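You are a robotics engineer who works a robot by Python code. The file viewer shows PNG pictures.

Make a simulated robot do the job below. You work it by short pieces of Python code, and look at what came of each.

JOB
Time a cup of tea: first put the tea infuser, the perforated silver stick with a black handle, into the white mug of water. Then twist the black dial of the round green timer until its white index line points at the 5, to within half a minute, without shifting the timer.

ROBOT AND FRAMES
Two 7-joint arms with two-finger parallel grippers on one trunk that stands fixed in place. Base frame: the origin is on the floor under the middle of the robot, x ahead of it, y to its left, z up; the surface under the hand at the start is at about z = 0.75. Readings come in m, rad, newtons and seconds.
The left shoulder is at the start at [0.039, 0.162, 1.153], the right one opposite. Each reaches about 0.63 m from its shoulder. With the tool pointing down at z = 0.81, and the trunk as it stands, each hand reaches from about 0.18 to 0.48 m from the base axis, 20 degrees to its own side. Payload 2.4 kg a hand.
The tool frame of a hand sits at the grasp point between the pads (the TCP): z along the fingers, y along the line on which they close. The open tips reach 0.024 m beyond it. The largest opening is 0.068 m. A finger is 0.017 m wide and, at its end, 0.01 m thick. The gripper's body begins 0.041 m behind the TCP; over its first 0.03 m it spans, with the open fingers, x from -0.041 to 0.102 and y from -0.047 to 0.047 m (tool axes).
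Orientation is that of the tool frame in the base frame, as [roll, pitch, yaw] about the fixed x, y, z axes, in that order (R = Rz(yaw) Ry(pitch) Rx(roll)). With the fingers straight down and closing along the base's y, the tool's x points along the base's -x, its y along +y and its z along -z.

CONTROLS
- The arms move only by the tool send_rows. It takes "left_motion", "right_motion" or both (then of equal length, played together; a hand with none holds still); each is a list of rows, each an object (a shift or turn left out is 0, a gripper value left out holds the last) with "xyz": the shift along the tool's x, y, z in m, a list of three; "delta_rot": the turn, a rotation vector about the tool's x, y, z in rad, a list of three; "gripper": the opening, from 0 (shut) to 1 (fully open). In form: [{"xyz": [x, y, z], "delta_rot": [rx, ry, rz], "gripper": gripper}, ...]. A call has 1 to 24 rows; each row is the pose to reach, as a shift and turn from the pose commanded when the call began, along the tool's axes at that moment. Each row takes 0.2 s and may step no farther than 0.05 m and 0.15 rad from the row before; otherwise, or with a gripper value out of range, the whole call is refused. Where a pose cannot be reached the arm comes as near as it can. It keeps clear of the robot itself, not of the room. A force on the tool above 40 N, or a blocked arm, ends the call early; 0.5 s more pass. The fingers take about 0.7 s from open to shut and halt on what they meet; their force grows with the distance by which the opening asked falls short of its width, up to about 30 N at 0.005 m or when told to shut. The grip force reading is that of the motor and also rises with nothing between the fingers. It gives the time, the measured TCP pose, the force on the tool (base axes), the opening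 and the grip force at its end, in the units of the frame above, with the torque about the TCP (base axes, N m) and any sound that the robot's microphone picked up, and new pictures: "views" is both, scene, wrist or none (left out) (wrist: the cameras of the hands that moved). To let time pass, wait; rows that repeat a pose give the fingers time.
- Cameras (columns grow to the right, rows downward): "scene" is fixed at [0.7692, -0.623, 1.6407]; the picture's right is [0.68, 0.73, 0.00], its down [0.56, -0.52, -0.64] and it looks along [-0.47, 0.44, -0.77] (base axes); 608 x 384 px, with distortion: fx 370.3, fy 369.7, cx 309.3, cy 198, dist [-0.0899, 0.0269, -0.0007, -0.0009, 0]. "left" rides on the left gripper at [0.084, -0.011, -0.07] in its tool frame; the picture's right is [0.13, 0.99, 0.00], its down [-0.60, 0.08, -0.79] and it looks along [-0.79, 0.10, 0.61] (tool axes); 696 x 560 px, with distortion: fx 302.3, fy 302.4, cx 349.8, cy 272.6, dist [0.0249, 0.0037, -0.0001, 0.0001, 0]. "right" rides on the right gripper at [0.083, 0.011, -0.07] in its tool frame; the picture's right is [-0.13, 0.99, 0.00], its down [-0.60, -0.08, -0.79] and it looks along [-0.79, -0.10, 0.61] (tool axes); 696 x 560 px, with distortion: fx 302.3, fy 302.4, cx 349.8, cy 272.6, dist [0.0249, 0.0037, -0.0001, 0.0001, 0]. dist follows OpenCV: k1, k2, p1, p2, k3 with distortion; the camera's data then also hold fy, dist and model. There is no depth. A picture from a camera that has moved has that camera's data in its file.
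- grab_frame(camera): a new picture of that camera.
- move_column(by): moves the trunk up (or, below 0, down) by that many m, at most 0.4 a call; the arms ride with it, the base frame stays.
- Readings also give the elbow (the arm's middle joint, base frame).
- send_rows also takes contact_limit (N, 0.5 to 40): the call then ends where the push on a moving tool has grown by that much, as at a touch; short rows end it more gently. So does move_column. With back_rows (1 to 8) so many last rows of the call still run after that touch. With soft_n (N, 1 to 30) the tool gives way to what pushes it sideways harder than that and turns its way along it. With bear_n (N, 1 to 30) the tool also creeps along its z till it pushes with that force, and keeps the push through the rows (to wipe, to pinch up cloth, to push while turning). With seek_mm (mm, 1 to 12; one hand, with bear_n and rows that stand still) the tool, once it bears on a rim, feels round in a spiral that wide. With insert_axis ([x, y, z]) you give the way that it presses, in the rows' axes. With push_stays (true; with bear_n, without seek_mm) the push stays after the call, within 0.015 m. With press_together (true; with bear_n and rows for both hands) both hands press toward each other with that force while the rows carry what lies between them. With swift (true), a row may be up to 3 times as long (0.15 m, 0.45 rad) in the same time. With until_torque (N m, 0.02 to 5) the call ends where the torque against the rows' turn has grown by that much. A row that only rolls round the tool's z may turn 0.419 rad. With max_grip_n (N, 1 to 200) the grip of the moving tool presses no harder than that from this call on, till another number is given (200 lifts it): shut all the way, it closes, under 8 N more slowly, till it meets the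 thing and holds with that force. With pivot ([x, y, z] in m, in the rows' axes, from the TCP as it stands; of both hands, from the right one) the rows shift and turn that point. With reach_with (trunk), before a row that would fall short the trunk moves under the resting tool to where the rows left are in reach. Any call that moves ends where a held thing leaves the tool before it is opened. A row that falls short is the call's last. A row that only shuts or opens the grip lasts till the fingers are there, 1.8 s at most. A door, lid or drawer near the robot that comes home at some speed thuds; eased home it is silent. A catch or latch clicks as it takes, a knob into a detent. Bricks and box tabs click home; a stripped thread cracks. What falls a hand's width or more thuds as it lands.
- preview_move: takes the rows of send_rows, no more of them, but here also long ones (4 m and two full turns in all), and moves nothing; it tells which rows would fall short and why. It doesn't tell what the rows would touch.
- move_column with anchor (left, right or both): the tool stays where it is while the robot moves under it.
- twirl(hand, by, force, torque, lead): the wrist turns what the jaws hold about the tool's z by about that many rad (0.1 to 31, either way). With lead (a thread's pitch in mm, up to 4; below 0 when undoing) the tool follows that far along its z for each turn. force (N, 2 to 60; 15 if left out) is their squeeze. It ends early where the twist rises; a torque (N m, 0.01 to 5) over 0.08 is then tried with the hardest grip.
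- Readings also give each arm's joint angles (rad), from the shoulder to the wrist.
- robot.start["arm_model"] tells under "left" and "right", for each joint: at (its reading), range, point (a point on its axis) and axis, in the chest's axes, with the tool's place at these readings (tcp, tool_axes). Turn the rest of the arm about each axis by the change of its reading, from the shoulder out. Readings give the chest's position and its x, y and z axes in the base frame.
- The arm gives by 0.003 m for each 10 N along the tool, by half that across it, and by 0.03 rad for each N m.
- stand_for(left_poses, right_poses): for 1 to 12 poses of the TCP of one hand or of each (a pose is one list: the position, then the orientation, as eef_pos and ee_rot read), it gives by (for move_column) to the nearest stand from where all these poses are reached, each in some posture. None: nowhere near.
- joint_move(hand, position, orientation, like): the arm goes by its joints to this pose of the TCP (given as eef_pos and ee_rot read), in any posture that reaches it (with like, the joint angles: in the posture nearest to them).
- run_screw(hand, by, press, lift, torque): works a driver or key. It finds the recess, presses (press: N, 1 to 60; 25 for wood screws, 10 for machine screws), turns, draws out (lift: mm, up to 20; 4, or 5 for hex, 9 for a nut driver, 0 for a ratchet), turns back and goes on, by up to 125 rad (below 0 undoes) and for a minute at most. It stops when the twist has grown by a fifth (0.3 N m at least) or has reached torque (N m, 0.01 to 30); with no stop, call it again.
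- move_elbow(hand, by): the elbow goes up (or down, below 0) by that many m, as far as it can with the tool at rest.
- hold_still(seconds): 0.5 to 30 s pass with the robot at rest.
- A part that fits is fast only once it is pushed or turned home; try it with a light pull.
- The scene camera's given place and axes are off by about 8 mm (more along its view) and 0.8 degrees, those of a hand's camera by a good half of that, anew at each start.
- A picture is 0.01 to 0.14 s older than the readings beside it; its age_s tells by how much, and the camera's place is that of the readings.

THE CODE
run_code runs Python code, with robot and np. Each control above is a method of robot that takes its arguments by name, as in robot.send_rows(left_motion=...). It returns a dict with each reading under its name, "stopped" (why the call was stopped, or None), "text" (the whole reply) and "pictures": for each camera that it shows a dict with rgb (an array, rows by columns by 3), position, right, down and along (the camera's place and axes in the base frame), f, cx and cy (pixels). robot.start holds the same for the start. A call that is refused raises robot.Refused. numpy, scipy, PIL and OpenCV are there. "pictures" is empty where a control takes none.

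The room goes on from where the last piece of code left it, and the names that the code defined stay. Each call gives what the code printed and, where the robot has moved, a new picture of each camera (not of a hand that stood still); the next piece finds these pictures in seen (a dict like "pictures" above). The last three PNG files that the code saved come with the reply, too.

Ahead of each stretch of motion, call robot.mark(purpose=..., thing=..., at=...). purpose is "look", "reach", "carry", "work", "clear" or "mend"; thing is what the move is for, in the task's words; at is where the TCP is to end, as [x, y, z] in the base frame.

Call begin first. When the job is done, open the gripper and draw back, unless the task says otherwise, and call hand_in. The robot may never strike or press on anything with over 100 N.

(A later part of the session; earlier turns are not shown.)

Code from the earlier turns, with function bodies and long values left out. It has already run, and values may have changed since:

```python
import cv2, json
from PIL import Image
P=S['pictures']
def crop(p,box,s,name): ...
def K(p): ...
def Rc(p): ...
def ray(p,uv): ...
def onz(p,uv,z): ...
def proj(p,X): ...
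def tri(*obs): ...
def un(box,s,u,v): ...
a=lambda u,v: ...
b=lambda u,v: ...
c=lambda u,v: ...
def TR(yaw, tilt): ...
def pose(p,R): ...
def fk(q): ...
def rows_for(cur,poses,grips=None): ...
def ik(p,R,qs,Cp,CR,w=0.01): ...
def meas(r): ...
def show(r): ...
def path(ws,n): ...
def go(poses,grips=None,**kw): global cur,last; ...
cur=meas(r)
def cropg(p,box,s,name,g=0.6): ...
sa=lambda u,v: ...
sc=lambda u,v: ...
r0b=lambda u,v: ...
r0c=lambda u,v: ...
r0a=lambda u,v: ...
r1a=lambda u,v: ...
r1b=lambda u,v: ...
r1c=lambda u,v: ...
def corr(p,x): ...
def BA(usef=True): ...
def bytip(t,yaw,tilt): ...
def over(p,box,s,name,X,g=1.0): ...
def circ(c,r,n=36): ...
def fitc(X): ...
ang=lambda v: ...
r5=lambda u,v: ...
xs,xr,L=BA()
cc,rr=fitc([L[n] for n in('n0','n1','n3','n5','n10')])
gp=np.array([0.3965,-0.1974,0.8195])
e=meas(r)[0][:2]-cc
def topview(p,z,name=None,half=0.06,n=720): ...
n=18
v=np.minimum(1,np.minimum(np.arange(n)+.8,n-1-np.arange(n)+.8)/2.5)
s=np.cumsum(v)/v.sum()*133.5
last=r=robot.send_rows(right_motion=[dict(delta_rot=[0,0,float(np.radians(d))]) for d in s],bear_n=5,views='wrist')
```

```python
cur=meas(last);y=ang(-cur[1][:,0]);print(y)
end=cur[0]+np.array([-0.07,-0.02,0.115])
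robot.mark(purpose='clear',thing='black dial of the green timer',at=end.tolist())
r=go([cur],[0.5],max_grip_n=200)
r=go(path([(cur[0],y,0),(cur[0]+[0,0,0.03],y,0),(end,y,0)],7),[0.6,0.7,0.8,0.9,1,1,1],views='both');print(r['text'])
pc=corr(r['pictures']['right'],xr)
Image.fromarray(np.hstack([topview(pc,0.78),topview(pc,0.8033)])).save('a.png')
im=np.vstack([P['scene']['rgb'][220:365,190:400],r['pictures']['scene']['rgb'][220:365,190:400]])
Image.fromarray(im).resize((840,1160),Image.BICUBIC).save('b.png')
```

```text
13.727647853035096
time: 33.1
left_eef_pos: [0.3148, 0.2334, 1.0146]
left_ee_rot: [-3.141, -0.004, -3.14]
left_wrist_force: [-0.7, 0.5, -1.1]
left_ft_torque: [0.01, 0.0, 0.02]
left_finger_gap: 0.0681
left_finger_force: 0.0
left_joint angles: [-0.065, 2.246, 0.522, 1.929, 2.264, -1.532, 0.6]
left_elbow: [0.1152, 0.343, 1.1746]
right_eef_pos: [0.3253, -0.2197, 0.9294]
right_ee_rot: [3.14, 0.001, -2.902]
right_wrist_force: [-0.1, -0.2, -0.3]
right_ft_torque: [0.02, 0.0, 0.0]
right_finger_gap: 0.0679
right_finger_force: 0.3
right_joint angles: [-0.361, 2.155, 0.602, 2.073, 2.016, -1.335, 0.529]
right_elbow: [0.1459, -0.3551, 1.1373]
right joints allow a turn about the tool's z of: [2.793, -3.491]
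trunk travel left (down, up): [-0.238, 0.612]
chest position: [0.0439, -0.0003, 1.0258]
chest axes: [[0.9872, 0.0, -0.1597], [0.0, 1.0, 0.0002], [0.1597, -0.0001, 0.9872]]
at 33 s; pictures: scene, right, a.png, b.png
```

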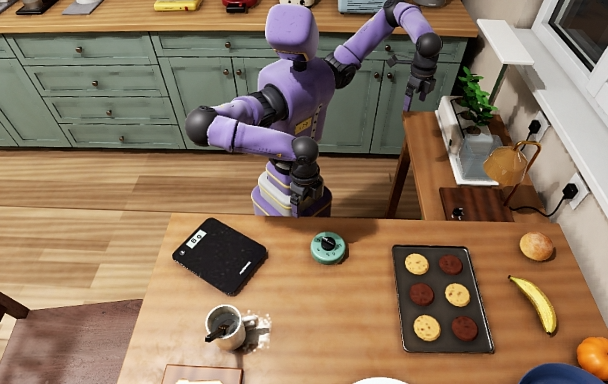

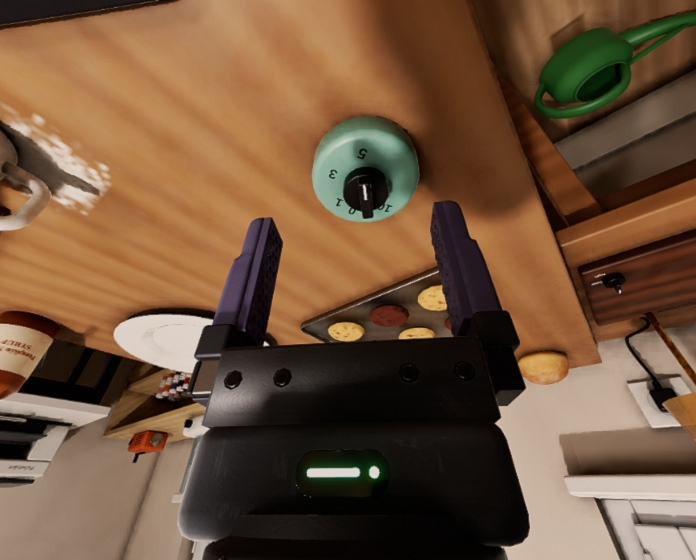

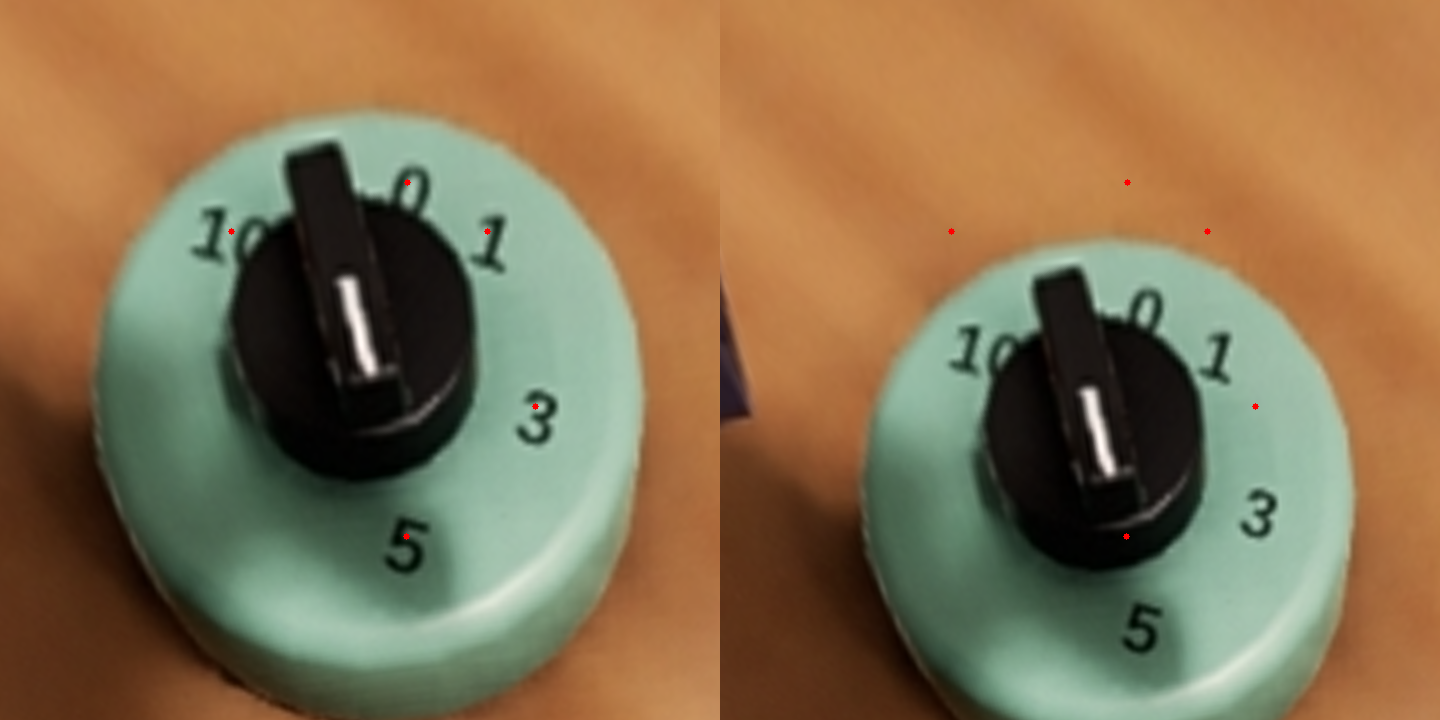

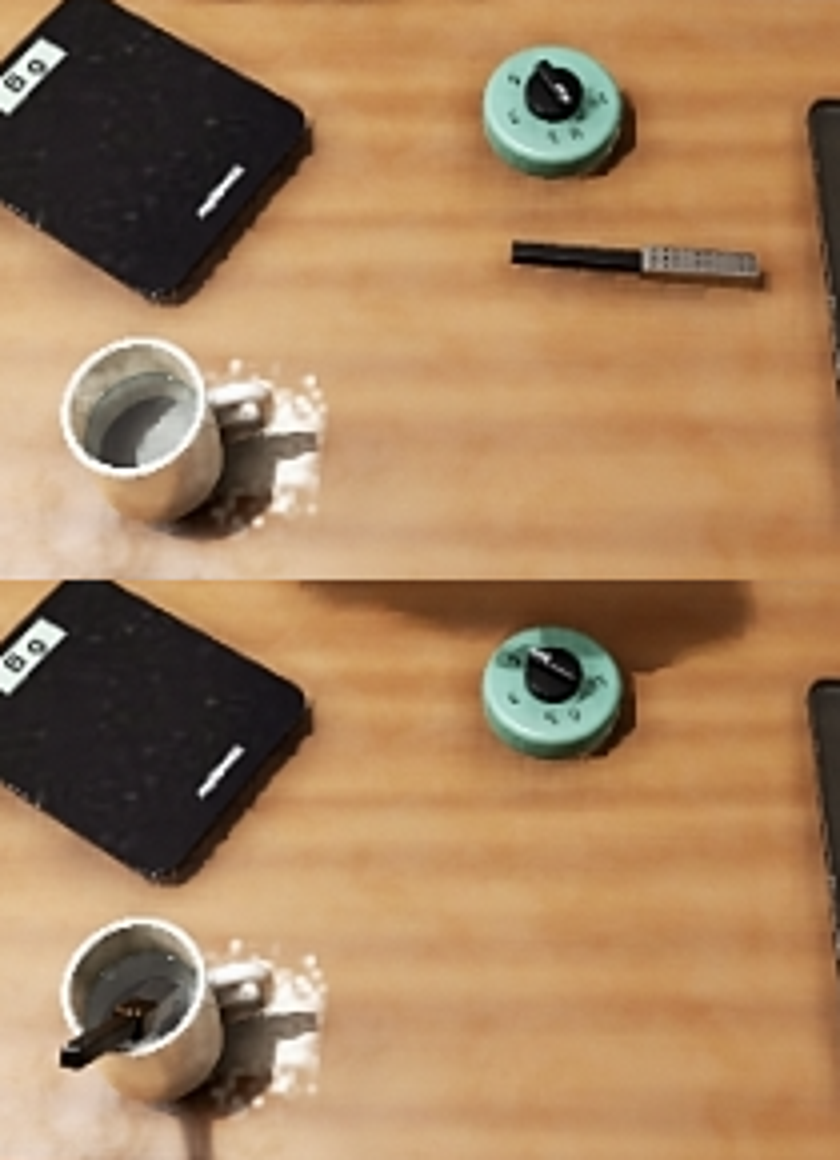

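Request:
hand_in()

```text
Handed in.
```

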